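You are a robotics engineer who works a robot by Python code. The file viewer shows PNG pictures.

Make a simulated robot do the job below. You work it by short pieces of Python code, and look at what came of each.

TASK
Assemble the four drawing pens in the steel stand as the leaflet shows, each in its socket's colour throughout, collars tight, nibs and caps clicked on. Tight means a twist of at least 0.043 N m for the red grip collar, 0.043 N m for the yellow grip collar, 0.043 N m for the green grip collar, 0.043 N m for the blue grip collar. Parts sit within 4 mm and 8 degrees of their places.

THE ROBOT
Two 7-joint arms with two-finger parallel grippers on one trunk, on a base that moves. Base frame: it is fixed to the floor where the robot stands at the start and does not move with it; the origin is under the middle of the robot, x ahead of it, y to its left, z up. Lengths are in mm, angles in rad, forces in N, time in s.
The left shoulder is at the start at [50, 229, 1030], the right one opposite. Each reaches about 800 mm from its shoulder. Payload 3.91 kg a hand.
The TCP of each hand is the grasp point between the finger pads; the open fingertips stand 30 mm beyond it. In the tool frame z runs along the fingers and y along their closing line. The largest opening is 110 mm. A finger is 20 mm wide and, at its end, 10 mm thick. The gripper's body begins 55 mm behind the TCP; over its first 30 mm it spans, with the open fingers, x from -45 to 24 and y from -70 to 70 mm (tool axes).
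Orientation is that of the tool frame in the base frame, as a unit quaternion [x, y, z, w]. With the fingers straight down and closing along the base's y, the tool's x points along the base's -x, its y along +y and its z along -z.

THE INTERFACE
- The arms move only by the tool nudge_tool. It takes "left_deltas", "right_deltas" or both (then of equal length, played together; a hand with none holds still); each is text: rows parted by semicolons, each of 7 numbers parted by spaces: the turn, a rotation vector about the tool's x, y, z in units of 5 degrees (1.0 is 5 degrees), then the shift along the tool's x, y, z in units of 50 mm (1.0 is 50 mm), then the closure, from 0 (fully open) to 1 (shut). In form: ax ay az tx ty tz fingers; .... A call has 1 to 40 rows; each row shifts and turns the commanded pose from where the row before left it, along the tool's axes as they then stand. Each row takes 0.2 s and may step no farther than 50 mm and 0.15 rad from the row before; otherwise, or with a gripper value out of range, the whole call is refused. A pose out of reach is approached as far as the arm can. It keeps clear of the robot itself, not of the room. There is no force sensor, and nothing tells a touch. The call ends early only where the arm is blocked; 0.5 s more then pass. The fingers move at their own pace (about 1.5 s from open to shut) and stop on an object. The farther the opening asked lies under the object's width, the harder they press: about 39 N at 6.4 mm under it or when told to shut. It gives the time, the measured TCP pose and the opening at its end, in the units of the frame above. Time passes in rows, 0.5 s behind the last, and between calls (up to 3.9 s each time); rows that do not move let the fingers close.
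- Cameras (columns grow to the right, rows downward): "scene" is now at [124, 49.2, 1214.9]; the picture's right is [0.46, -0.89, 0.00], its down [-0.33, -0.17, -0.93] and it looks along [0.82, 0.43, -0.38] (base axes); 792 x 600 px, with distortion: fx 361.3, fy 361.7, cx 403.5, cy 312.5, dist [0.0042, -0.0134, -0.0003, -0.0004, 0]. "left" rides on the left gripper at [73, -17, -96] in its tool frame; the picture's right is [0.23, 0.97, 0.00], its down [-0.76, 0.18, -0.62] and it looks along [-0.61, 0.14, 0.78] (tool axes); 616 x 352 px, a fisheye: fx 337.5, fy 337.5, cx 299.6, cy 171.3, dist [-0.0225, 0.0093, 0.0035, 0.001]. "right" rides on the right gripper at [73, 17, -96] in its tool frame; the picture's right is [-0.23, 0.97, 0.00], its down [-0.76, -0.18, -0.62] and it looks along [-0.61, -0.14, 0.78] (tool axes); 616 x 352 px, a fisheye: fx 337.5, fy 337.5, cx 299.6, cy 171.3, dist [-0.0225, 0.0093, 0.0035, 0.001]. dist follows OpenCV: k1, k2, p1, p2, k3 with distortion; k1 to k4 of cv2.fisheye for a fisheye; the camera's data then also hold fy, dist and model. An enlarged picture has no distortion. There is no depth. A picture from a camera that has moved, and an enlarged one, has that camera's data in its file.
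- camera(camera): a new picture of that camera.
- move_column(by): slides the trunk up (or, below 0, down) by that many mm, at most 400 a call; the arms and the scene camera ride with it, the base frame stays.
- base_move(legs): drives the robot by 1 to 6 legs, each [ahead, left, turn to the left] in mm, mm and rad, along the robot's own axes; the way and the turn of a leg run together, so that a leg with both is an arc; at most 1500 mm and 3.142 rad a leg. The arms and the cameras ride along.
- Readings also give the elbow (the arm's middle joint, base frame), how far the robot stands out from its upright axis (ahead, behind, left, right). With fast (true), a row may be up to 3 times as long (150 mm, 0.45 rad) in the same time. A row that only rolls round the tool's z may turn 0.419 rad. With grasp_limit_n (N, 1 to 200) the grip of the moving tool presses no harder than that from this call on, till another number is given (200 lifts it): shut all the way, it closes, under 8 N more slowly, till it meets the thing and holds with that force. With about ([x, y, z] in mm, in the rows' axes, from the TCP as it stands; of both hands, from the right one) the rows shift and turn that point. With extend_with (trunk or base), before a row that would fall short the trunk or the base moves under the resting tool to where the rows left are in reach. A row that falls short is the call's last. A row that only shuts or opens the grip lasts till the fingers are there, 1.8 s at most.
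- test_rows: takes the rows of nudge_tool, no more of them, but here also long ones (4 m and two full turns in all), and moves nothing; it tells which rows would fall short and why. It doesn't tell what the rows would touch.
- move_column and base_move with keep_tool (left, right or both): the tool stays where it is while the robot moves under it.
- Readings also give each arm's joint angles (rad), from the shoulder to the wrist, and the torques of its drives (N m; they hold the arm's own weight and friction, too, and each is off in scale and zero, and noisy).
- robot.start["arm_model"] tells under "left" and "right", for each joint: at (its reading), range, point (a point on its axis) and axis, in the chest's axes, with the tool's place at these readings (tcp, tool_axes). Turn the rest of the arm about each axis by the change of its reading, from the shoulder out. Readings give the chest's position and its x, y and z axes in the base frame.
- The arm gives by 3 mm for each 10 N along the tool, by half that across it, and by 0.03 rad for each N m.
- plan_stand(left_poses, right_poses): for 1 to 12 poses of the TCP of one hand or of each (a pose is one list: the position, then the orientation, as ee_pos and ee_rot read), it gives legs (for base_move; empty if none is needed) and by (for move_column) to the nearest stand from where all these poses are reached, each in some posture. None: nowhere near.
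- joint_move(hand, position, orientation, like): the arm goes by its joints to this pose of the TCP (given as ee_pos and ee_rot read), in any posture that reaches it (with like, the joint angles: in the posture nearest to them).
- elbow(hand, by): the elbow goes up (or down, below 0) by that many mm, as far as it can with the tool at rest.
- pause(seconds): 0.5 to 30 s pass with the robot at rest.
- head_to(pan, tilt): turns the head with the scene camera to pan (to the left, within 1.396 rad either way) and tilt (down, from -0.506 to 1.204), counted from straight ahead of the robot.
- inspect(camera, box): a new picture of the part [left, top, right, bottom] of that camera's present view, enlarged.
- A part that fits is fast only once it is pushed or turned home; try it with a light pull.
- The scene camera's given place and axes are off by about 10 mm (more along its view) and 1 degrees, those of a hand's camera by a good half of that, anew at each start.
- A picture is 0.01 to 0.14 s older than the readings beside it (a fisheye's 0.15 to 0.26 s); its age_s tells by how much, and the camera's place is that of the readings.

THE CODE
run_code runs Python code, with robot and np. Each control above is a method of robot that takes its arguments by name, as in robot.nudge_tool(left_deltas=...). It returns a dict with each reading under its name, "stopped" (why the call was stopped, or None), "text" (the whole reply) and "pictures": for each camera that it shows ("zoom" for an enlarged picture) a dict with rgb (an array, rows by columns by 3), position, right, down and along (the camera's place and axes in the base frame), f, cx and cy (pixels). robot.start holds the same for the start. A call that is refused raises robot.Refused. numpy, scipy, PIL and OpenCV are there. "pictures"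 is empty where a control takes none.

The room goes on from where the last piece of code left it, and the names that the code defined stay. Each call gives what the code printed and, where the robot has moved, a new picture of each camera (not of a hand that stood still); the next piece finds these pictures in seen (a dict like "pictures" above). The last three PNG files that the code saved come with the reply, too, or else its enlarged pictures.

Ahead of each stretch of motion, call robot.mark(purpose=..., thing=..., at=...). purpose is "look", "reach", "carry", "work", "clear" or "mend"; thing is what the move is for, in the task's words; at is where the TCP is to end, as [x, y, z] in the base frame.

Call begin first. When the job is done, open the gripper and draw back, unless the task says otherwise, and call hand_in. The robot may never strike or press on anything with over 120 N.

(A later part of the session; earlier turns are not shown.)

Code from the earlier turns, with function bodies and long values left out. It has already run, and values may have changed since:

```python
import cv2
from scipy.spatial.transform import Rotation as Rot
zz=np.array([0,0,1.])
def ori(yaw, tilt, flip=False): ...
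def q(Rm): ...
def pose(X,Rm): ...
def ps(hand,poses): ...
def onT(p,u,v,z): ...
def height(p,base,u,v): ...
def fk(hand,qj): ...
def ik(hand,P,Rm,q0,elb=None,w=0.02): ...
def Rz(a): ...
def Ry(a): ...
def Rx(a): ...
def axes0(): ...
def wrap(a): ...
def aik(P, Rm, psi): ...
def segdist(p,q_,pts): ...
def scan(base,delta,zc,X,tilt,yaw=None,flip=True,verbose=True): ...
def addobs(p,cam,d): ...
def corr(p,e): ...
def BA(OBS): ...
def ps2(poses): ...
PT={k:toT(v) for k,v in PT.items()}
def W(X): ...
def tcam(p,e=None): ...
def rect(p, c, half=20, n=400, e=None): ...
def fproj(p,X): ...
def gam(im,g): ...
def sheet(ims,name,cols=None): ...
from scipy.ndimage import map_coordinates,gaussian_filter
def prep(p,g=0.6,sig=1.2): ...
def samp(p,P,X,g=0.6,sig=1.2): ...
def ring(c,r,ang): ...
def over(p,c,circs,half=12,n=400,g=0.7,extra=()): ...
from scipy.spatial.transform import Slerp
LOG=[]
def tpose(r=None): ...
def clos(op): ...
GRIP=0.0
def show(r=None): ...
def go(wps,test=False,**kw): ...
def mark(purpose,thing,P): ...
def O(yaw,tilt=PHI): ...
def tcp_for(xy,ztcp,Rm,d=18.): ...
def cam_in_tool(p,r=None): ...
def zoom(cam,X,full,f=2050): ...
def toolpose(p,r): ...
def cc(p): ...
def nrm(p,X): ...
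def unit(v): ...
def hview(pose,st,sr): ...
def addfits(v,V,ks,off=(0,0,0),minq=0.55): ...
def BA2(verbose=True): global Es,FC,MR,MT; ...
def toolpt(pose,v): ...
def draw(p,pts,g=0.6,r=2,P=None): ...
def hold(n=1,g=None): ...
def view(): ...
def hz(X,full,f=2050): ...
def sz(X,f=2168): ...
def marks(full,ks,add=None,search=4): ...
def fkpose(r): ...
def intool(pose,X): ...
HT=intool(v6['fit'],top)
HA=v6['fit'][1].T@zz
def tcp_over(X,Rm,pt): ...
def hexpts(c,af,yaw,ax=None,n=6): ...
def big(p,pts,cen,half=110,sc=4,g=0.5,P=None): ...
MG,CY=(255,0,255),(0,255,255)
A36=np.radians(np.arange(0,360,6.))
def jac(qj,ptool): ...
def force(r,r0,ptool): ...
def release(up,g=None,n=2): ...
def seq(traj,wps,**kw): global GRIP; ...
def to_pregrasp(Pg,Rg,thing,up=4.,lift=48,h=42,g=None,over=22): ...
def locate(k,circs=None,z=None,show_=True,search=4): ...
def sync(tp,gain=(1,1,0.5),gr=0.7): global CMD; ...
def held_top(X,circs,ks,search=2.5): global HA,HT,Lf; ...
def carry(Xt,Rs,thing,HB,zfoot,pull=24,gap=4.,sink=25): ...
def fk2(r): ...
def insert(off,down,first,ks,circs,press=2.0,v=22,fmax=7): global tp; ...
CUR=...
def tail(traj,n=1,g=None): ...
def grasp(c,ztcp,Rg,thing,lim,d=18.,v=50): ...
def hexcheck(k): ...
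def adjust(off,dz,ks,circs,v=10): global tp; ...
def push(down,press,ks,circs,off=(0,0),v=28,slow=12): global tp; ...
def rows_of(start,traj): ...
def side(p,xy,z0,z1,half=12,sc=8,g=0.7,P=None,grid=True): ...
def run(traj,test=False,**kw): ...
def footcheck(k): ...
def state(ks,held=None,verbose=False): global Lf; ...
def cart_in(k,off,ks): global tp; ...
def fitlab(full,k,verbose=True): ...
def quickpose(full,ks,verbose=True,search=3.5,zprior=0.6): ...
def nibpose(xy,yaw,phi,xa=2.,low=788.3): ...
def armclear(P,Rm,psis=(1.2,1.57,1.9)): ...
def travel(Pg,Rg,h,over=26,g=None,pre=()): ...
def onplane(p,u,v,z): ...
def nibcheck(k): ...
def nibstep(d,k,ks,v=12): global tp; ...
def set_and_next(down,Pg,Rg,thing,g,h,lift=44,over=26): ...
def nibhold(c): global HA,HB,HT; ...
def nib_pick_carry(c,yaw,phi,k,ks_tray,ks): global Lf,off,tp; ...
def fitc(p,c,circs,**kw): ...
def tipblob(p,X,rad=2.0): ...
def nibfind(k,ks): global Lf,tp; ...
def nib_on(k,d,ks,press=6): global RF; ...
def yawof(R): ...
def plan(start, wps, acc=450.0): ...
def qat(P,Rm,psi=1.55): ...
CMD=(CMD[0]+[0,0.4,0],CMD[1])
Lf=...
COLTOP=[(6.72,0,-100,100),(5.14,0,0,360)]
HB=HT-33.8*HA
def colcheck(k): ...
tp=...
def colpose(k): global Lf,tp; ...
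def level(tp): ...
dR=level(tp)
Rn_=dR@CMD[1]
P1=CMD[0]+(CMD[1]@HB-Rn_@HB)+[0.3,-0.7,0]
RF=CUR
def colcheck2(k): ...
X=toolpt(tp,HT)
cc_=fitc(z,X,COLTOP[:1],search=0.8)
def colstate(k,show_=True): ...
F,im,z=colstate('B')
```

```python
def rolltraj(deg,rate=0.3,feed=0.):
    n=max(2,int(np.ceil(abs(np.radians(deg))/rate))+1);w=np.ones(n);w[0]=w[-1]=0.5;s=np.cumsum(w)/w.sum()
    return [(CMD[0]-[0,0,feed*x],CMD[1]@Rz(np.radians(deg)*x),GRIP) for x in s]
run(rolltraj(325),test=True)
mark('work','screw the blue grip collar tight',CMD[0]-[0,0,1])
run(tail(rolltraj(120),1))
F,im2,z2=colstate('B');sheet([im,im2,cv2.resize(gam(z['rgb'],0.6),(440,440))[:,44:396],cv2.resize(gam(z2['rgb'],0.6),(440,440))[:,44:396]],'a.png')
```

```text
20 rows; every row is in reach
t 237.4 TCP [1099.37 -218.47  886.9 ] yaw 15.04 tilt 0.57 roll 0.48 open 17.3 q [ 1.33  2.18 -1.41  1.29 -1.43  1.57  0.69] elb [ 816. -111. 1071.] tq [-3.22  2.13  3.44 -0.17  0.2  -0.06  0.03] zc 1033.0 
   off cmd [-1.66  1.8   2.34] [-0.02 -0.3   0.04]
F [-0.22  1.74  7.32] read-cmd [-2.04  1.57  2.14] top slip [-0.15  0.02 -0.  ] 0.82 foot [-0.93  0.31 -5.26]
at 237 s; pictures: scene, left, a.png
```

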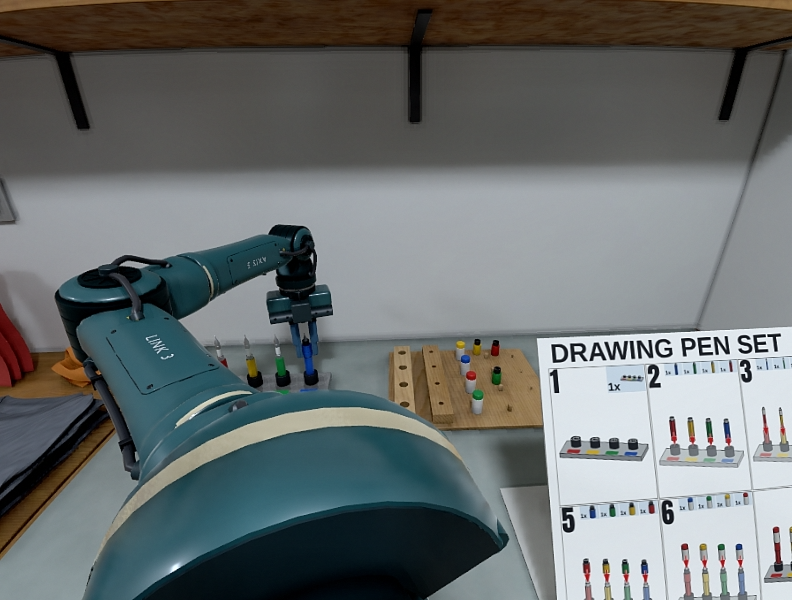

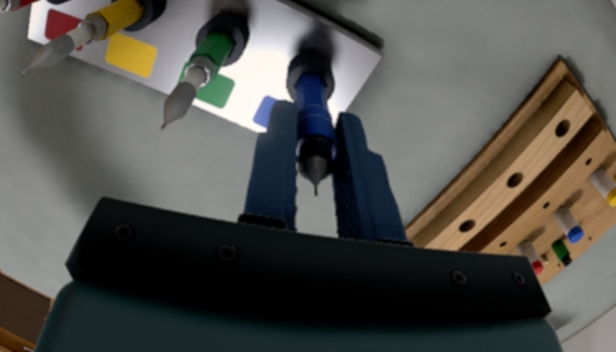

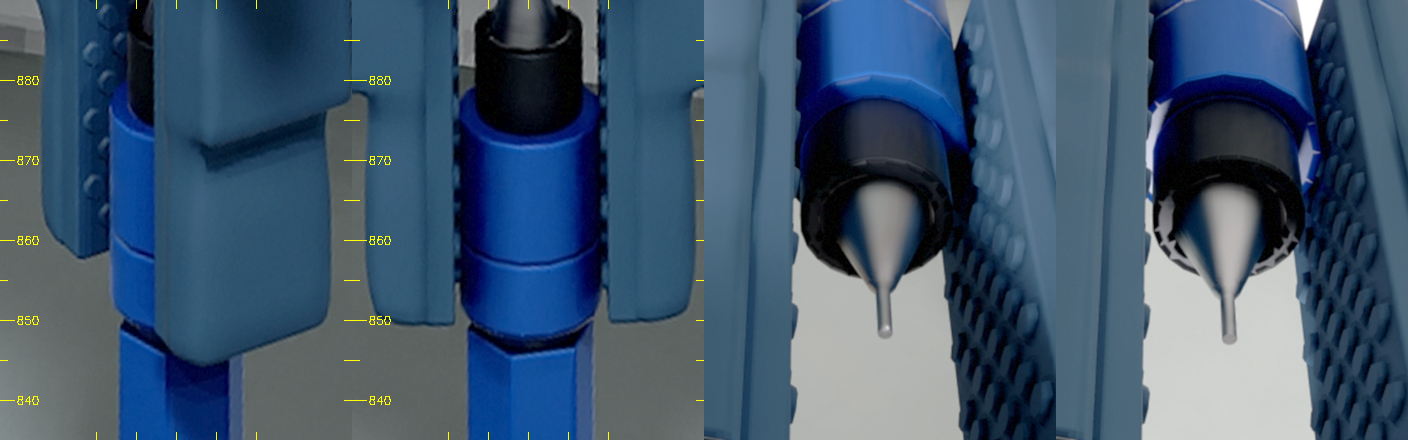

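```python
run(tail(rolltraj(203),1))
F,im3,z3=colstate('B');print(CUR['text'].split('left joints')[1][:50])
def crop(z): return cv2.resize(gam(z['rgb'],0.6),(440,440))[:,44:396]
sheet([im2,im3,crop(z2),crop(z3)],'a.png')
```

```text
t 240.7 TCP [1097.92 -219.46  884.9 ] yaw 171.86 tilt 0.34 roll -0.05 open 17.3 q [ 1.42  2.17 -1.41  1.29 -1.5   1.62 -2.85] elb [ 817. -114. 1058.] tq [-2.96  1.44  3.88 -0.13  0.2   0.03  0.04] zc 1030.7 
   off cmd [-3.11  0.81  0.34] [ 0.27 -0.2  -0.14]
F [0.06 2.02 5.74] read-cmd [-2.78  0.52  0.74] top slip [-0.06 -0.01  0.  ] 0.74 foot [-1.45 -0.41 -6.66]
 allow a turn about the tool's z of: [0.0, -5.934]
at 241 s; pictures: scene, left, a.png
```

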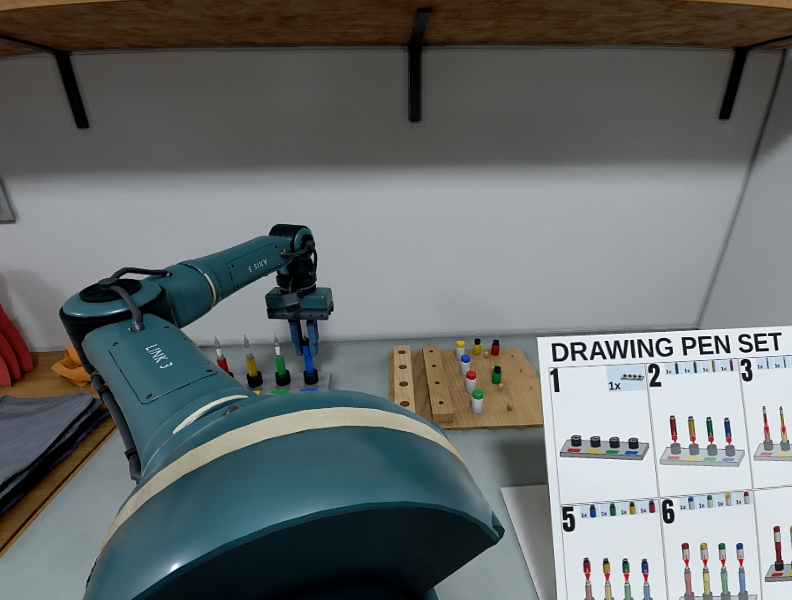

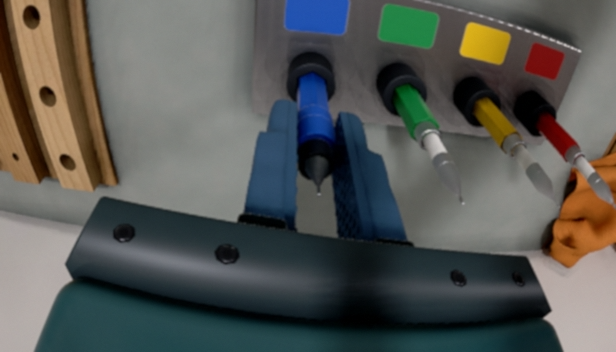

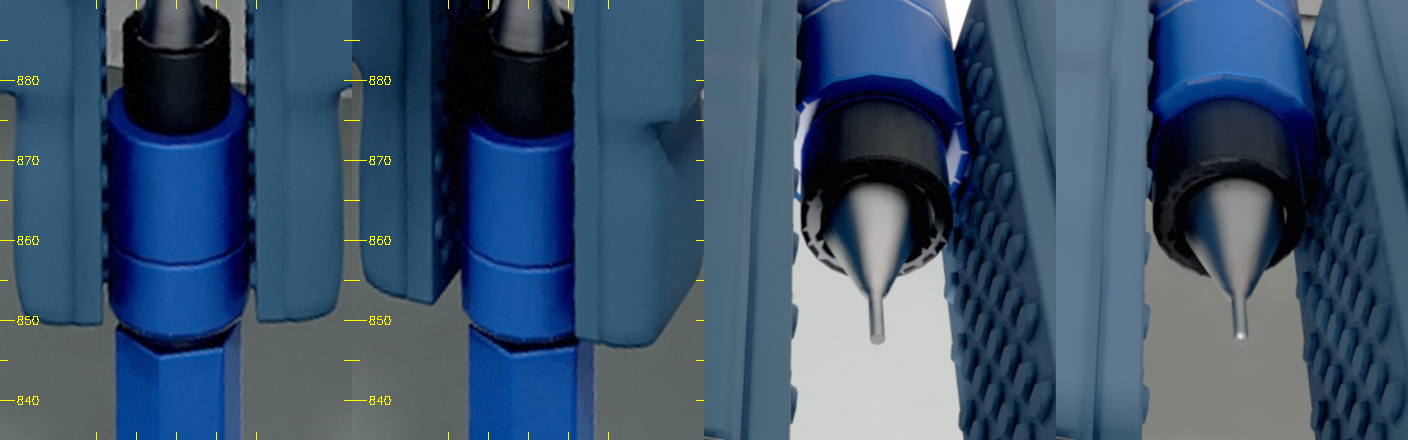

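```python
def rewind(deg=-322,up=0.,op=25):
    global GRIP
    mark('work','take a fresh grip on the collar',CMD[0])
    tr=[(CMD[0]+[0,0,up],CMD[1],GRIP)] if up else []
    run(tr+[(CMD[0]+[0,0,up],CMD[1],clos(op))]+[(p+[0,0,up],R,clos(op)) for p,R,g in tail(rolltraj(deg,0.41),1)])
def coloff(k,ztop):
    colpose(k);X=np.r_[PT['pb'+k+'o'][:2],ztop];z=hz(X,Lf);c=fitc(z,X,COLTOP[:1],search=3)
    v=intool(tp,c[0]);print('collar top in tool',v,c[2],'read-cmd',tp[0]-CMD[0]);return v,z
def gapview(k):
    zs=sz(PT['pb'+k+'o'],4300);return side(zs,PT['pb'+k+'o'],838,865,12,16)
g1=gapview('B')
rewind(up=1.5)
v,z4=coloff('B',885.8);sheet([g1,gapview('B'),crop(z4)[:432]],'a.png')
```

```text
t 245.0 TCP [1100.09 -220.01  886.4 ] yaw 133.86 tilt 0.36 roll 0.18 open 25.5 q [ 1.23  2.18 -1.41  1.29 -1.35  1.51  2.75] elb [ 817. -116. 1087.] tq [-2.76  3.6   5.03 -1.16  0.07  0.06 -0.05] zc 1031.2 
   off cmd [-0.94  0.26  0.34] [ 0.26 -0.22 -0.14]
collar top in tool [-0.97  0.62  0.3 ] 0.74 read-cmd [-1.48  0.28  0.04]
at 245 s; pictures: scene, left, a.png
```

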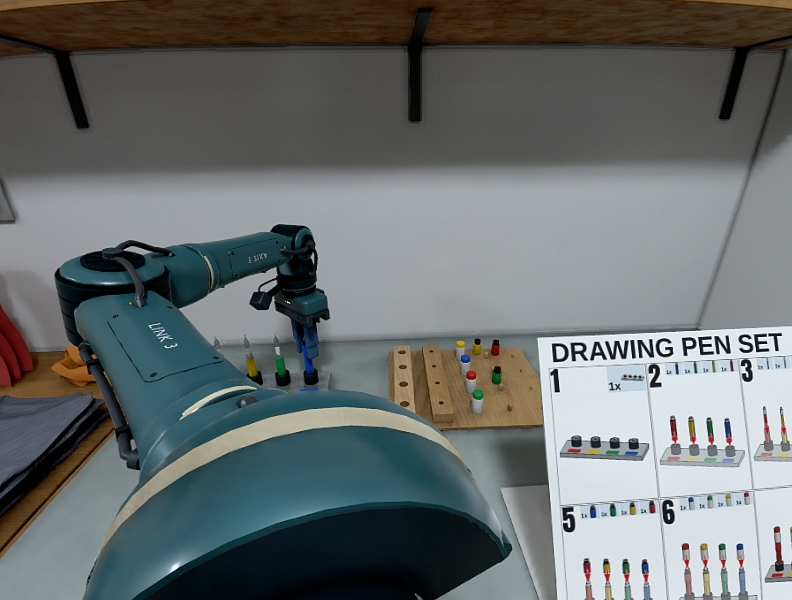

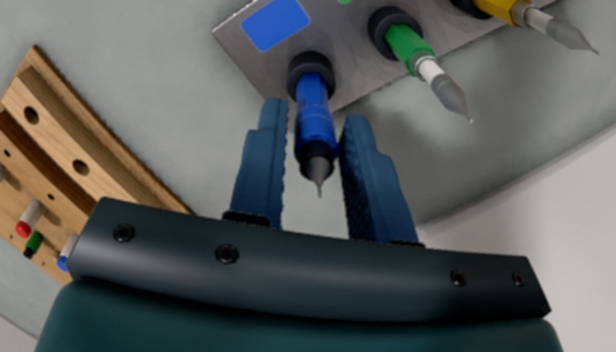

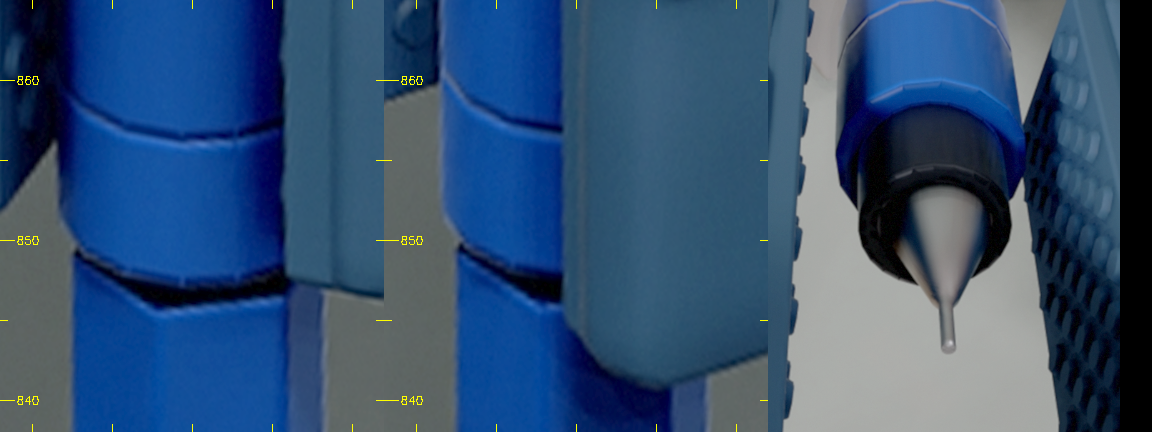

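```python
def regrip(v,pre=2.2,lim=12,gain=0.7):
    global HT,HB,RF
    RF=CUR
    P=CMD[0]+CMD[1]@np.array([v[0],v[1],0])*gain
    tr=[(P,CMD[1],GRIP)] if np.hypot(v[0],v[1])>0.4 else []
    P=tr[0][0] if tr else CMD[0]
    run(tr+[(P,CMD[1],1.0),(P,CMD[1],1.0),(P-[0,0,pre/2],CMD[1],1.0),(P-[0,0,pre],CMD[1],1.0)],grasp_limit_n=lim)
    HT=np.array([v[0]*(1-gain),0,v[2]]);HB=HT+[0,0,33.8]
def t7(n=5):
    T_=[CUR['left_joint torques'][6]]+[robot.pause(seconds=0.5)['left_joint torques'][6] for _ in range(n)];return round(float(np.mean(T_)),3),T_
mark('work','screw the blue grip collar tight',CMD[0]-[0,0,2])
regrip(v)
run(tail(rolltraj(120),1));F,im5,z5=colstate('B');g5=gapview('B')
sheet([g1,g5,crop(z4)[:432],crop(z5)[:432]],'a.png')
```

```text
t 246.7 TCP [1100.62 -219.82  886.3 ] yaw 133.86 tilt 0.36 roll 0.18 open 17.0 q [ 1.23  2.18 -1.41  1.28 -1.35  1.51  2.75] elb [ 817. -116. 1087.] tq [-2.58  3.72  3.46 -0.45  0.05 -0.08  0.02] zc 1032.8 
   off cmd [-1.2   0.64  2.44] [ 0.26 -0.22 -0.14]
t 249.0 TCP [1099.85 -219.57  885.9 ] yaw 13.95 tilt 0.34 roll 0.32 open 17.0 q [ 1.31  2.17 -1.4   1.28 -1.41  1.57  0.66] elb [ 820. -115. 1070.] tq [-3.16  2.16  3.84 -1.1  -0.14 -0.33  0.  ] zc 1027.6 
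   off cmd [-1.97  0.88  2.04] [ 0.02  0.16 -0.05]
F [-1.99  0.1   5.64] read-cmd [-2.25  1.08  1.79] top slip [-0.04  0.61  0.  ] 0.62 foot [-0.74 -0.31 -6.85]
at 249 s; pictures: scene, left, a.png
```

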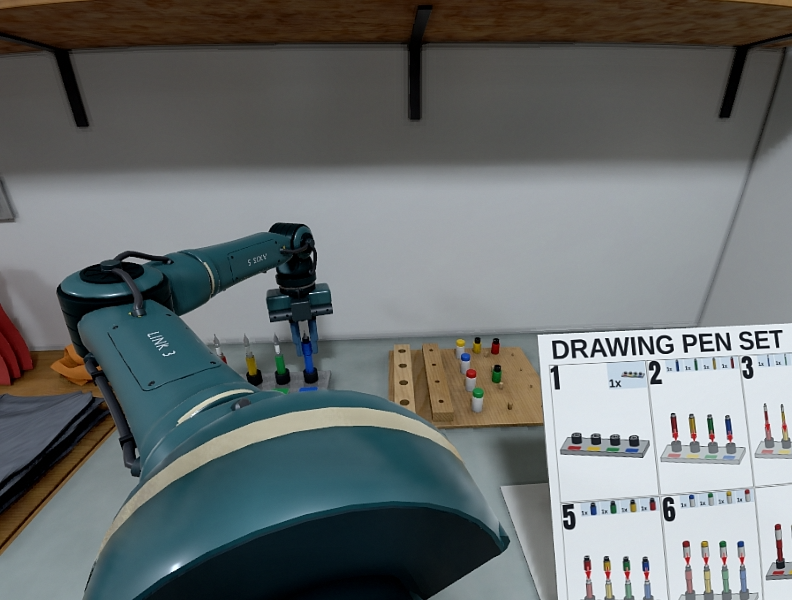

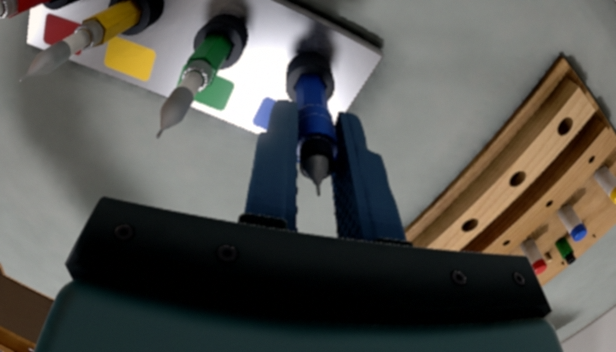

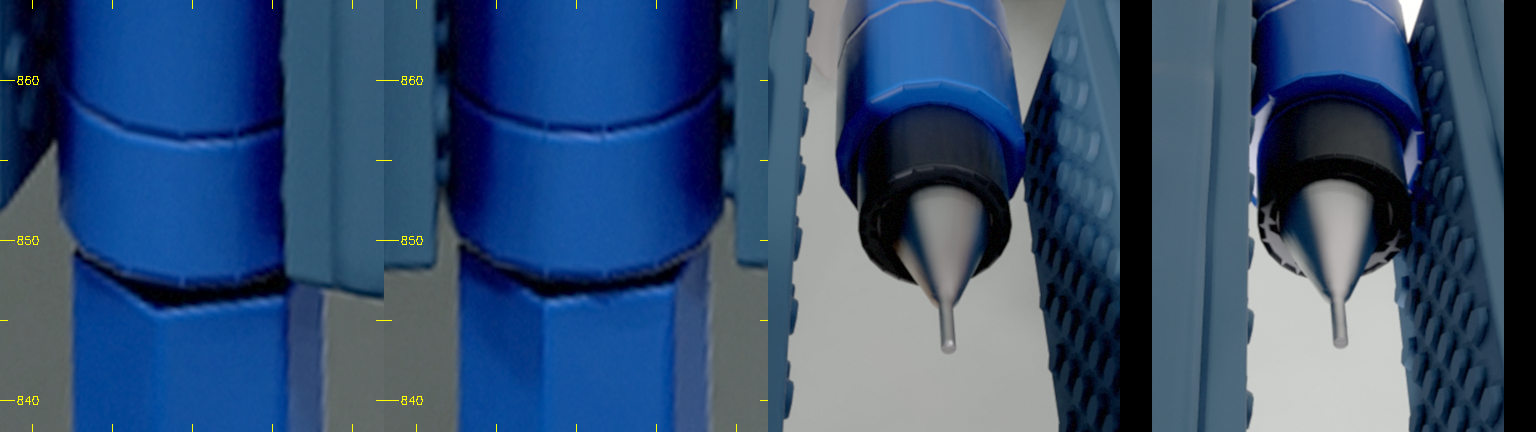

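```python
run(tail(rolltraj(203),1));F,im6,z6=colstate('B');g6=gapview('B')
sheet([g5,g6,crop(z5)[:432],crop(z6)[:432]],'a.png')
```

```text
t 252.3 TCP [1099.55 -218.78  884.5 ] yaw 170.93 tilt 0.41 roll -0.37 open 16.8 q [ 1.44  2.16 -1.42  1.28 -1.51  1.63 -2.87] elb [ 820. -113. 1052.] tq [-3.01  1.35  3.89 -0.3   0.17  0.06 -0.01] zc 1029.9 
   off cmd [-2.26  1.68  0.64] [-0.03  0.01 -0.07]
F [0.12 1.13 5.11] read-cmd [-2.9   0.95  0.39] top slip [-0.24  0.31 -0.  ] 0.5 foot [-0.79 -0.38 -8.25]
at 252 s; pictures: scene, left, a.png
```

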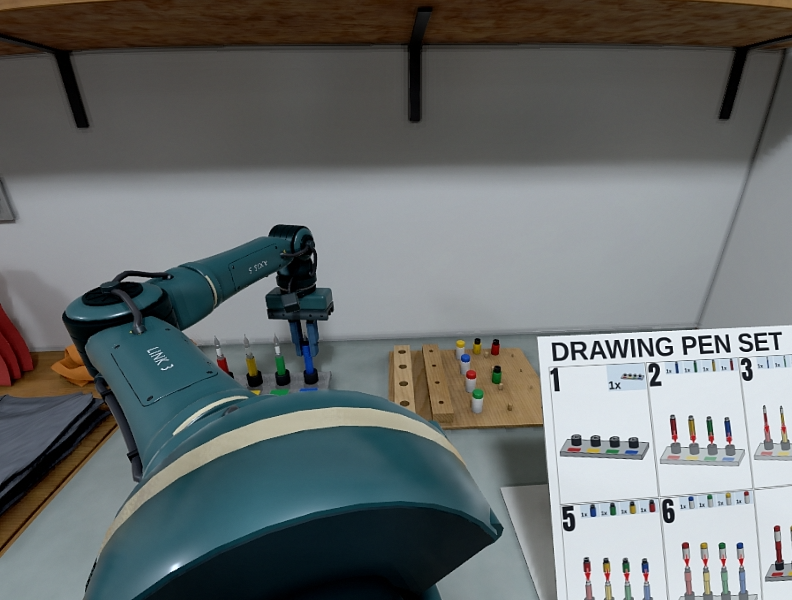

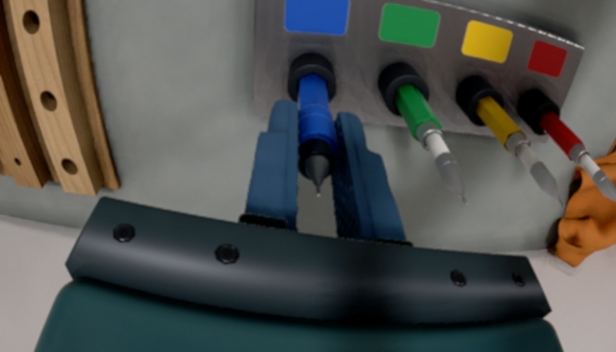

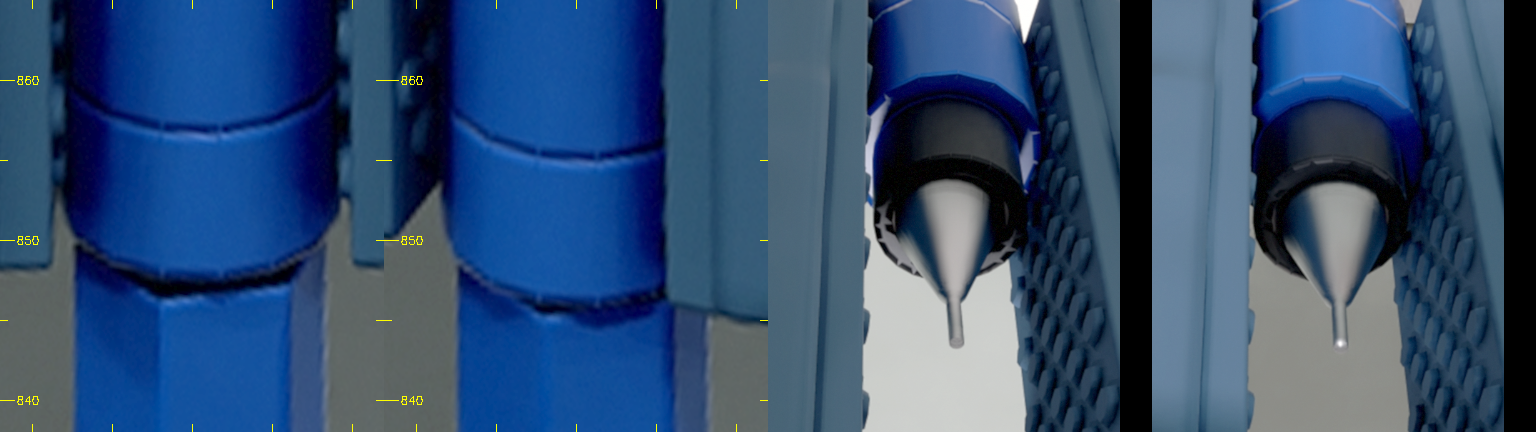

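```python
b7=[r_['left_joint torques'][6] for c_,r_ in LOG];print(np.mean(b7),np.std(b7),b7[-16:])
print(t7(8))
def facets(z,ztop_tool):
    # phase of the collar's facets round its upper shoulder, in the tool frame
    t=z['tool'];P=cc(z);c=fitc(z,toolpt(t,[0,0,ztop_tool]),COLTOP[:1],search=2.5)[0]
    return rect(z,c-[0,0,10],11,330),c
ims=[]
for z_ in (z2,z3,z4,z5,z6):
    im_,c_=facets(z_,0);y=np.degrees(yawof(z_['tool'][1]));M=cv2.getRotationMatrix2D((164.5,164.5),-y,1);ims.append(gam(cv2.warpAffine(im_,M,(330,330)),0.55)[:200])
sheet(ims,'a.png',3)
```

```text
0.016 0.026730625054223363 [0.05, 0.08, 0.0, 0.04, 0.02, 0.02, -0.02, 0.0, 0.02, -0.01, 0.03, 0.04, -0.05, 0.02, 0.0, -0.01]
(0.011, [-0.01, 0.01, 0.0, 0.0, 0.01, 0.08, 0.0, 0.01, 0.0])
at 256 s; pictures: scene, a.png
```

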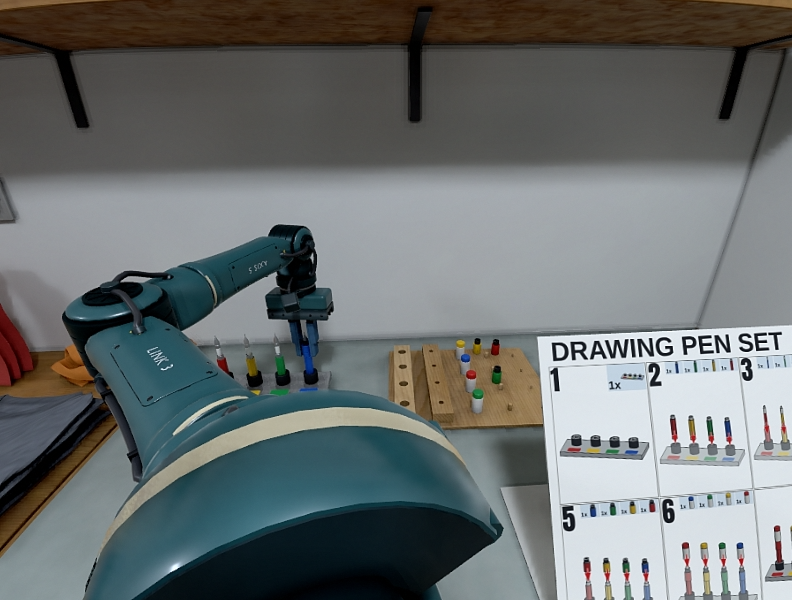

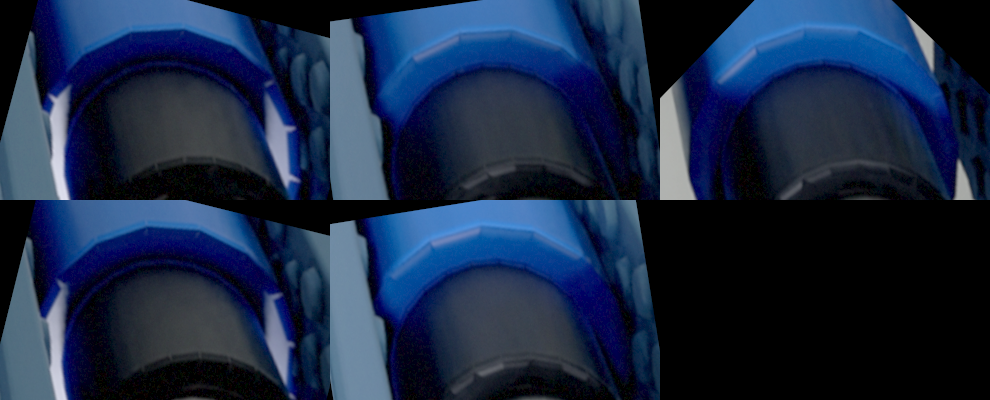

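```python
def gapnum(g,sc=16,z1=865,ch=2,verbose=False):
    im=gaussian_filter(g[...,ch].astype(float),(1.0,3));H,Wd=im.shape;gr=[];ed=[]
    for x in range(int(6.5*sc),int(15*sc),4):
        col=im[:,x];a,b=int((z1-860.5)*sc),int((z1-853)*sc);d2=gaussian_filter(col,2.0,order=2);j=a+d2[a:b].argmax();gr.append(((x-Wd/2)/sc,z1-j/sc))
        d1=gaussian_filter(col,1.5,order=1);a,b=int((z1-849.5)*sc),int((z1-843.5)*sc);j=a+d1[a:b].argmax();ed.append(((x-Wd/2)/sc,z1-j/sc))
    gr=np.array(gr);ed=np.array(ed);return gr,ed
for g in (g1,g5,g6):
    gr,ed=gapnum(g);pf=np.polyfit(gr[:,0],gr[:,1],2);x0=-pf[1]/2/pf[0]
    print('groove low',round(np.polyval(pf,x0),2),'at',round(x0,2),'vertex',ed[:,1].min().round(2),'diff',round(np.polyval(pf,x0)-np.sort(ed[:,1])[:4].mean(),2))
sheet([cv2.resize(gam(g[100:360],0.7),None,fx=1.3,fy=1.3,interpolation=cv2.INTER_CUBIC) for g in (g1,g5,g6)],'a.png')
```

```text
groove low 856.42 at 0.17 vertex 845.75 diff 10.65
groove low 856.91 at 0.52 vertex 846.38 diff 10.52
groove low 855.22 at 0.42 vertex 844.5 diff 10.66
at 256 s; pictures: a.png
```

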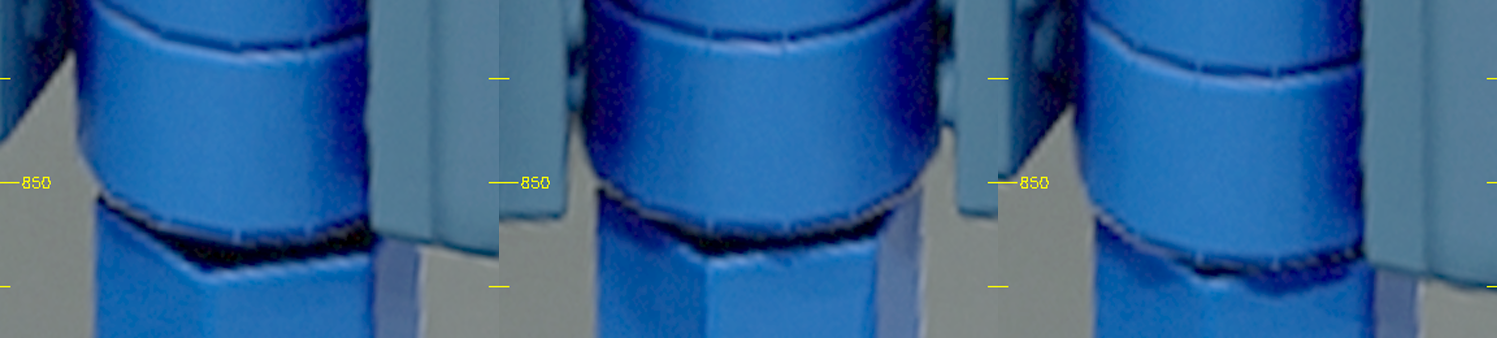

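```python
def facetphase(z,ztop=0.,show_=False):
    # angle (deg, modulo 22.5) of the facet corners of the collar's upper shoulder: in the room and relative to the hand
    t=z['tool'];P=cc(z);c=fitc(z,toolpt(t,[0,0,ztop]),COLTOP[:1],search=2.5)[0]-[0,0,10]
    y=yawof(t[1]);a=y+np.radians(np.arange(-48,48,0.5));rr=np.arange(7.6,9.6,0.02)
    v=samp(z,P,ring(c,rr[None,:],a[:,None]),0.6,1.0);g=np.linalg.norm(v[:,4:]-v[:,:-4],axis=-1);w=g**4;r=(w*rr[2:-2]).sum(1)/w.sum(1)
    r=r-np.polyval(np.polyfit(a-y,r,4),a-y);s=(r*np.exp(16j*a)*np.hanning(len(a))).sum()/np.hanning(len(a)).sum()*2
    ph=np.degrees(np.angle(s))/16;return round(ph%22.5,1),round((ph-np.degrees(y))%22.5,1),round(abs(s),3)
for z_ in (z,z2,z3,z4,z5,z6): print(facetphase(z_))
rewind(-324,up=1.0)
v,z7=coloff('B',884.8);print(facetphase(z7))
mark('work','screw the blue grip collar tight',CMD[0]-[0,0,2])
regrip(v,pre=1.8);colpose('B');z8=hz(toolpt(tp,HT),Lf);print(facetphase(z8))
run(tail(rolltraj(326),1));F,im9,z9=colstate('B');g9=gapview('B');print(facetphase(z9))
sheet([cv2.resize(gam(g[100:360],0.7),None,fx=1.1,fy=1.1,interpolation=cv2.INTER_CUBIC) for g in (g1,g6,g9)],'a.png')
```

```text
(np.float64(13.4), np.float64(13.5), np.float64(0.089))
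(np.float64(6.9), np.float64(14.4), np.float64(0.073))
(np.float64(5.9), np.float64(13.9), np.float64(0.098))
(np.float64(4.8), np.float64(5.9), np.float64(0.064))
(np.float64(21.5), np.float64(7.5), np.float64(0.072))
(np.float64(18.0), np.float64(4.6), np.float64(0.094))
t 260.6 TCP [1100.38 -219.38  882.8 ] yaw 134.80 tilt 0.23 roll 0.04 open 24.8 q [ 1.23  2.18 -1.42  1.28 -1.35  1.5   2.77] elb [ 816. -114. 1085.] tq [-2.64  4.24  5.   -1.45  0.05  0.03 -0.04] zc 1031.6 
   off cmd [-1.43  1.08 -2.06] [ 0.23 -0.06 -0.2 ]
collar top in tool [-0.32  0.45 -1.74] 0.78 read-cmd [-1.96  0.82 -1.8 ]
(np.float64(14.8), np.float64(14.9), np.float64(0.04))
t 262.5 TCP [1101.44 -220.42  883.7 ] yaw 134.80 tilt 0.26 roll -0.07 open 16.4 q [ 1.23  2.18 -1.42  1.28 -1.35  1.5   2.77] elb [ 819. -118. 1089.] tq [-2.81  3.62  3.36 -0.48  0.   -0.02  0.08] zc 1031.7 
   off cmd [-0.75 -0.02  0.64] [ 0.14  0.   -0.2 ]
(np.float64(19.6), np.float64(19.8), np.float64(0.064))
t 267.2 TCP [1101.5  -219.34  883.3 ] yaw 168.97 tilt 0.23 roll 0.03 open 16.4 q [ 1.4   2.16 -1.41  1.27 -1.49  1.62 -2.91] elb [ 823. -115. 1058.] tq [-2.41  1.89  5.33 -0.01  0.09 -0.14  0.05] zc 1027.8 
   off cmd [-0.7   1.05  0.24] [ 0.43  0.34 -0.03]
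F [-0.61  1.51  1.2 ] read-cmd [-1.57  0.79 -0.23] top slip [1.25 0.18 0.  ] 0.56 foot [ 0.58 -0.26 -7.63]
(np.float64(10.3), np.float64(21.4), np.float64(0.057))
at 267 s; pictures: scene, a.png
```

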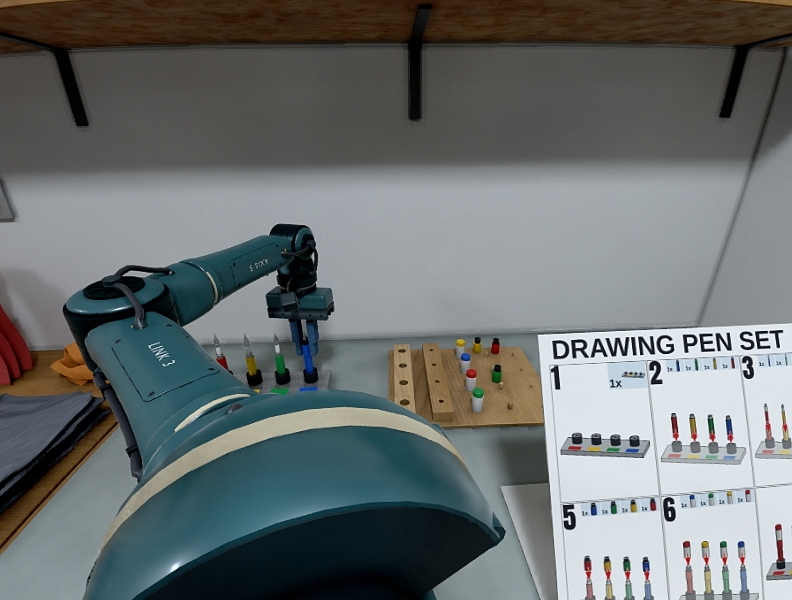

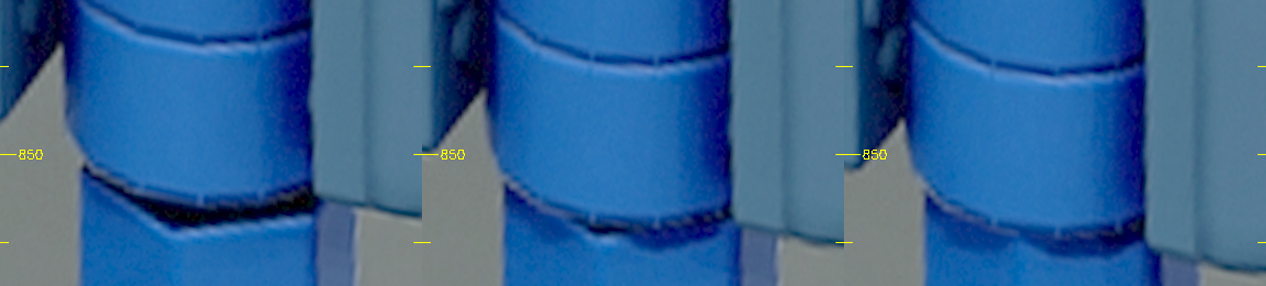

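```python
rewind(-325,up=2.5)
v,z10=coloff('B',884.0);print(facetphase(z10))
mark('work','screw the blue grip collar tight',CMD[0]-[0,0,2])
regrip(v,pre=2.0);colpose('B');z11=hz(toolpt(tp,HT),Lf);p0=facetphase(z11);print(p0)
G=[g9]
for i in range(3):
    run(tail(rolltraj(101.25),1));F,im_,z_=colstate('B');p1=facetphase(z_);print(i,p1);G.append(gapview('B'))
    if abs((p1[1]-p0[1]+11.25)%22.5-11.25)>4: break
    p0=p1
sheet([cv2.resize(gam(g[100:360],0.7),None,fx=1.,fy=1.,interpolation=cv2.INTER_CUBIC) for g in G],'a.png')
```

```text
t 271.5 TCP [1101.96 -218.57  883.3 ] yaw 133.88 tilt 0.23 roll 0.04 open 25.3 q [ 1.22  2.18 -1.41  1.28 -1.34  1.51  2.75] elb [ 819. -117. 1090.] tq [-2.57  4.38  5.11 -1.26  0.03  0.07 -0.07] zc 1028.8 
   off cmd [-0.23  1.83 -2.26] [ 0.23 -0.06 -0.12]
collar top in tool [ 0.25 -0.87 -0.83] 0.78 read-cmd [-1.13  1.49 -2.39]
(np.float64(9.9), np.float64(11.1), np.float64(0.073))
t 273.3 TCP [1099.65 -220.25  883.5 ] yaw 133.74 tilt 0.36 roll 0.18 open 17.2 q [ 1.22  2.19 -1.41  1.29 -1.34  1.5   2.75] elb [ 815. -112. 1087.] tq [-2.52  4.39  3.75 -0.34  0.19  0.33  0.07] zc 1028.9 
   off cmd [-1.99  0.44 -0.06] [ 0.26 -0.22 -0.26]
(np.float64(9.7), np.float64(10.9), np.float64(0.064))
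t 275.4 TCP [1099.01 -219.96  884.7 ] yaw 32.38 tilt 0.11 roll 0.10 open 17.2 q [ 1.32  2.17 -1.41  1.28 -1.41  1.56  0.99] elb [ 819. -113. 1072.] tq [-2.67  2.24  5.1  -0.64 -0.11 -0.59 -0.02] zc 1029.7 
   off cmd [-2.63  0.73  1.14] [ 0.25  0.12 -0.37]
F [-2.96  1.23  3.47] read-cmd [-2.72  0.68  0.52] top slip [ 0.65  0.24 -0.  ] 0.68 foot [-1.03 -0.73 -7.29]
0 (np.float64(1.8), np.float64(14.4), np.float64(0.066))
t 277.5 TCP [1100.49 -219.87  882.  ] yaw -68.85 tilt 0.32 roll 0.13 open 17.3 q [ 1.4   2.17 -1.43  1.28 -1.48  1.59 -0.77] elb [ 823. -109. 1060.] tq [-3.19  1.96  5.13 -0.06  0.17  0.03 -0.06] zc 1033.6 
   off cmd [-1.16  0.83 -1.56] [ 0.04  0.13 -0.35]
F [0.07 1.48 2.01] read-cmd [-1.62  0.77 -1.51] top slip [-1.78  0.4  -0.01] 0.52 foot [ 0.06 -0.87 -9.32]
1 (np.float64(9.6), np.float64(11.0), np.float64(0.018))
t 279.7 TCP [1099.98 -219.53  883.1 ] yaw -170.14 tilt 0.16 roll 0.14 open 16.2 q [ 1.43  2.16 -1.42  1.28 -1.51  1.63 -2.54] elb [ 822. -113. 1058.] tq [-2.8   0.67  5.3  -0.07  0.44 -0.12 -0.07] zc 1029.1 
   off cmd [-1.66  1.17 -0.46] [ 0.49  0.22 -0.39]
F [-0.12  2.96  2.18] read-cmd [-1.94  0.61 -0.55] top slip [-0.51  0.37  0.  ] 0.58 foot [-0.44 -0.67 -8.36]
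2 (np.float64(9.0), np.float64(21.7), np.float64(0.075))
at 280 s; pictures: scene, left, a.png
```

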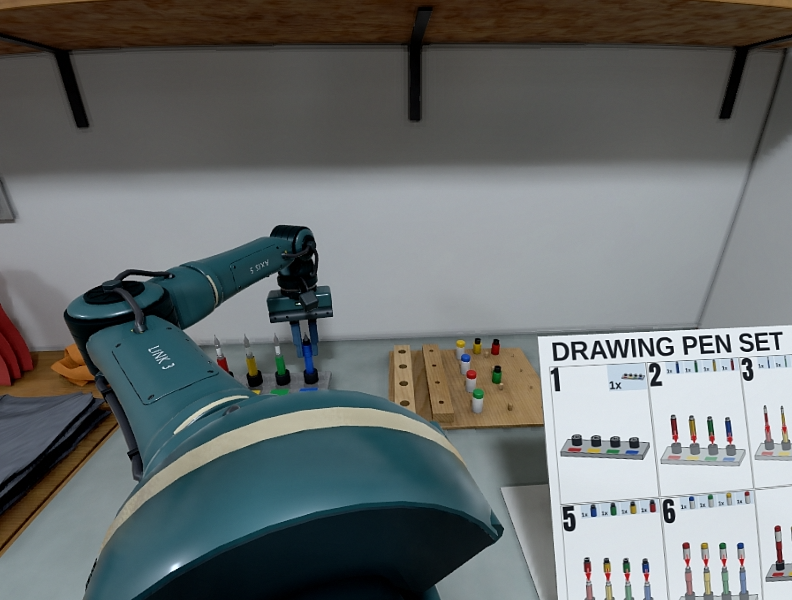

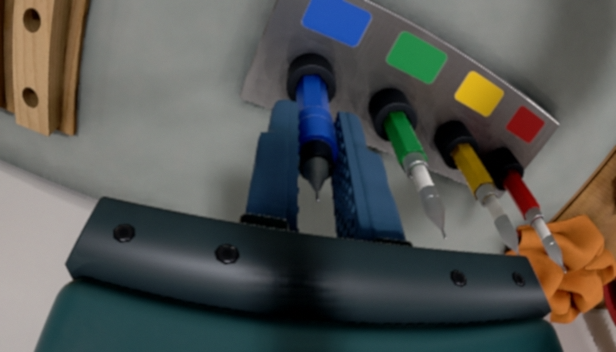

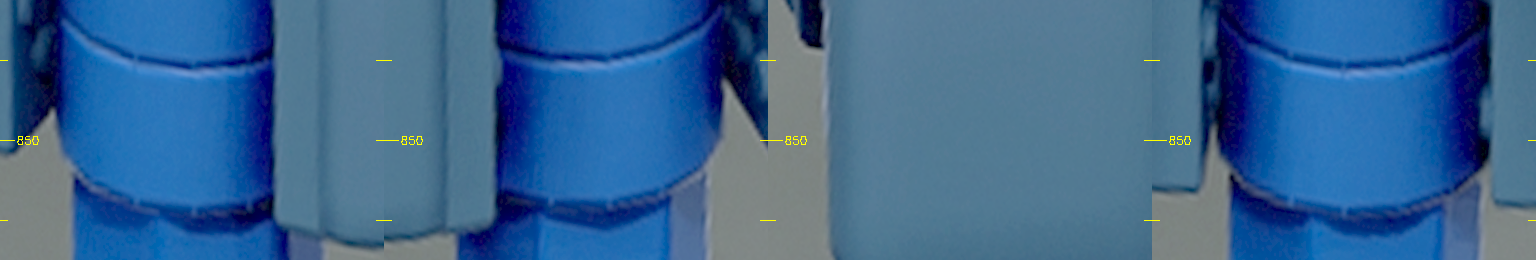

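```python
print(t7(5))
colpose('B');za=hz(toolpt(tp,HT),Lf);print(facetphase(za))
run(tail(rolltraj(11.25,0.1),1));colpose('B');zb=hz(toolpt(tp,HT),Lf);print(facetphase(zb));print(t7(4))
G2=[G[-1],gapview('B')]
sheet([cv2.resize(gam(g[100:400],0.7),None,fx=1.2,fy=1.2,interpolation=cv2.INTER_CUBIC) for g in G2],'a.png')
```

```text
(-0.037, [-0.07, -0.01, -0.03, -0.03, -0.03, -0.05])
(np.float64(8.9), np.float64(21.6), np.float64(0.072))
t 283.5 TCP [1099.67 -219.49  883.1 ] yaw 178.85 tilt 0.32 roll -0.18 open 16.9 q [ 1.43  2.16 -1.42  1.28 -1.5   1.63 -2.73] elb [ 823. -115. 1057.] tq [-2.39  0.38  5.9  -0.21  0.05 -0.55 -0.14] zc 1029.1 
   off cmd [-1.97  1.2  -0.46] [ 0.19  0.4  -0.15]
(np.float64(7.3), np.float64(8.5), np.float64(0.101))
(-0.144, [-0.14, -0.13, -0.14, -0.14, -0.17])
at 286 s; pictures: scene, left, a.png
```

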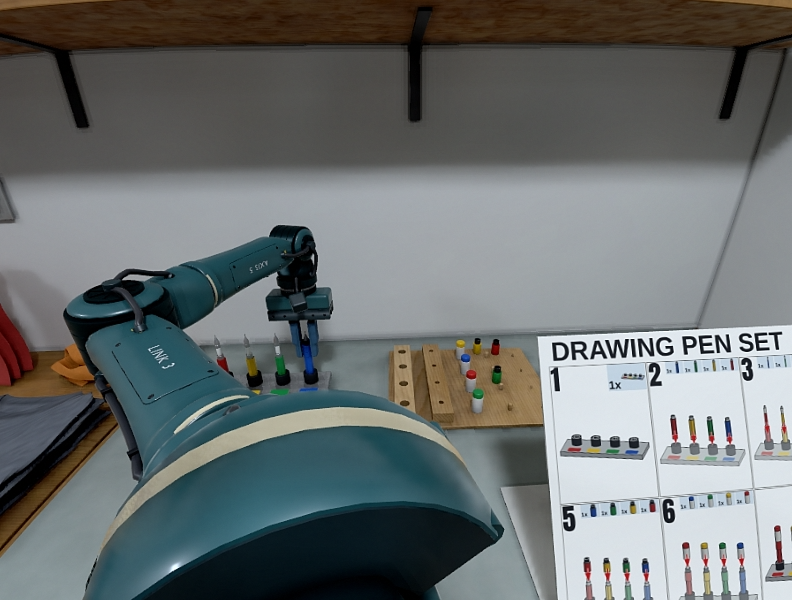

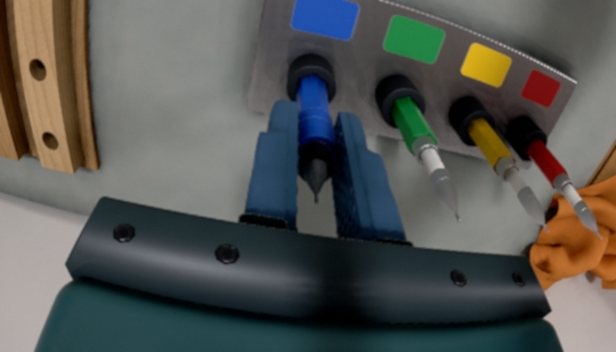

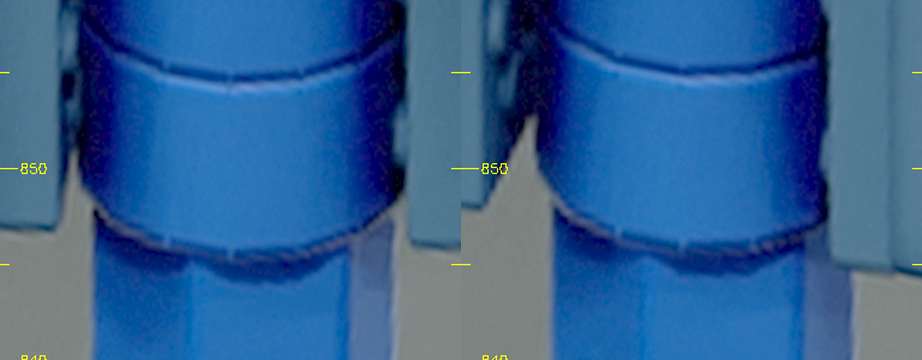

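```python
def leave_to(Pg,Rg,thing,g,h,turn,lift=62,over=26,up=0.):
    mark('clear','let go and draw back',CMD[0]+[0,0,lift])
    run(([(CMD[0]+[0,0,up],CMD[1],GRIP)] if up else [])+[(CMD[0]+[0,0,up],CMD[1],g)]);P0=CMD[0];R0=CMD[1];mark('reach',thing,Pg)
    y0=yawof(R0);t=np.radians(turn);dy=t+wrap(yawof(Rg)-y0-t);Q0=Rz(-y0)@R0;Q1=Rz(-y0-dy)@Rg;sl=Slerp([0,1],Rot.from_matrix([Q0,Q1]))
    Rat=lambda s,s2=None:Rz(y0+s*dy)@sl([s if s2 is None else s2]).as_matrix()[0]
    s=float(np.clip((P0[1]+290)/(P0[1]-Pg[1]),0.15,0.7));mid=np.r_[P0[:2]+(Pg[:2]-P0[:2])*s,P0[2]+lift+6]
    s0=min(0.15,0.22/max(abs(dy),1e-3));s1=s0+(1-s0)*s;D=np.degrees(dy)
    w=[dict(P=P0+[0,0,lift-14],R=Rat(s0*0.7,0),turn=D*s0*0.7,v=130),dict(P=P0+[0,0,lift+8],R=Rat(s0,0),turn=D*s0*0.3,blend=16),dict(P=mid,R=Rat(s1,s),turn=D*(s1-s0),blend=60),
       dict(P=Pg+[0,0,h+over],R=Rg,turn=D*(1-s1),blend=20),dict(P=Pg+[0,0,h+10],v=90),dict(P=Pg+[0,0,h],v=30)]
    tr=tail(plan(CMD,w),1)
    if len(tr)>40: tr=tr[:-(len(tr)-40)] if len(tr)<=42 else tr
    t=robot.test_rows(left_deltas=rows_of(CMD,tr[:40]))['text']
    if 'every row is in reach' not in t: print(t);return None
    if len(tr)>40: print('long',len(tr));return None
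    return run(tr)
CMD=(CMD[0]+[-1.3,0.7,-1.0],CMD[1])
Rk=O(0,0);Pg=tcp_for(PT['colGo'],821,Rk,0)
r=leave_to(Pg,Rk,'green grip collar',clos(28),37,181)
if r is not None:
    Lf=view();tp=quickpose(Lf,['capB','capR','colR','colY'],zprior=0.8)
    c=locate('colG',COLTOP)
```

```text
t 286.1 TCP [1101.14 -220.61  883.1 ] yaw 178.85 tilt 0.32 roll -0.18 open 27.6 q [ 1.43  2.15 -1.42  1.27 -1.5   1.63 -2.73] elb [ 824. -113. 1055.] tq [-2.83  1.82  5.16  0.13 -0.01 -0.03 -0.03] zc 1029.1 
   off cmd [ 0.79 -0.61  0.54] [ 0.19  0.4  -0.15]
t 292.5 TCP [1070.9 -594.9  858.8] yaw -0.46 tilt 0.32 roll -0.27 open 27.6 q [ 1.15  1.3  -0.93  1.11 -1.77  1.74  1.06] elb [ 913. -345. 1003.] tq [9.1  4.08 4.69 1.33 0.   0.04 0.01] zc 1030.4 
   off cmd [-0.92 -0.56  0.8 ] [ 0.27  0.17 -0.46]
   capB [-0.91  1.06  0.  ] [9.33] 1.0 
   capR [-1.05  0.93  0.  ] [9.35] 0.95 
   colR [-3.87  4.04  0.  ] [7.31] 0.27 BAD
   colY [0.83 3.31 0.  ] [6.68] 0.13 BAD
pose fix [ 0.78 -0.9  -0.34] n 2 res 0.6 | true-cmd [-0.49 -1.39  0.11] [ 0.19  0.23 -0.49]
found colG [1071.66 -594.38  820.28] moved [-0.16 -0.04  0.  ] [6.72 5.02] 0.66
at 293 s; pictures: scene, left, a.png
```

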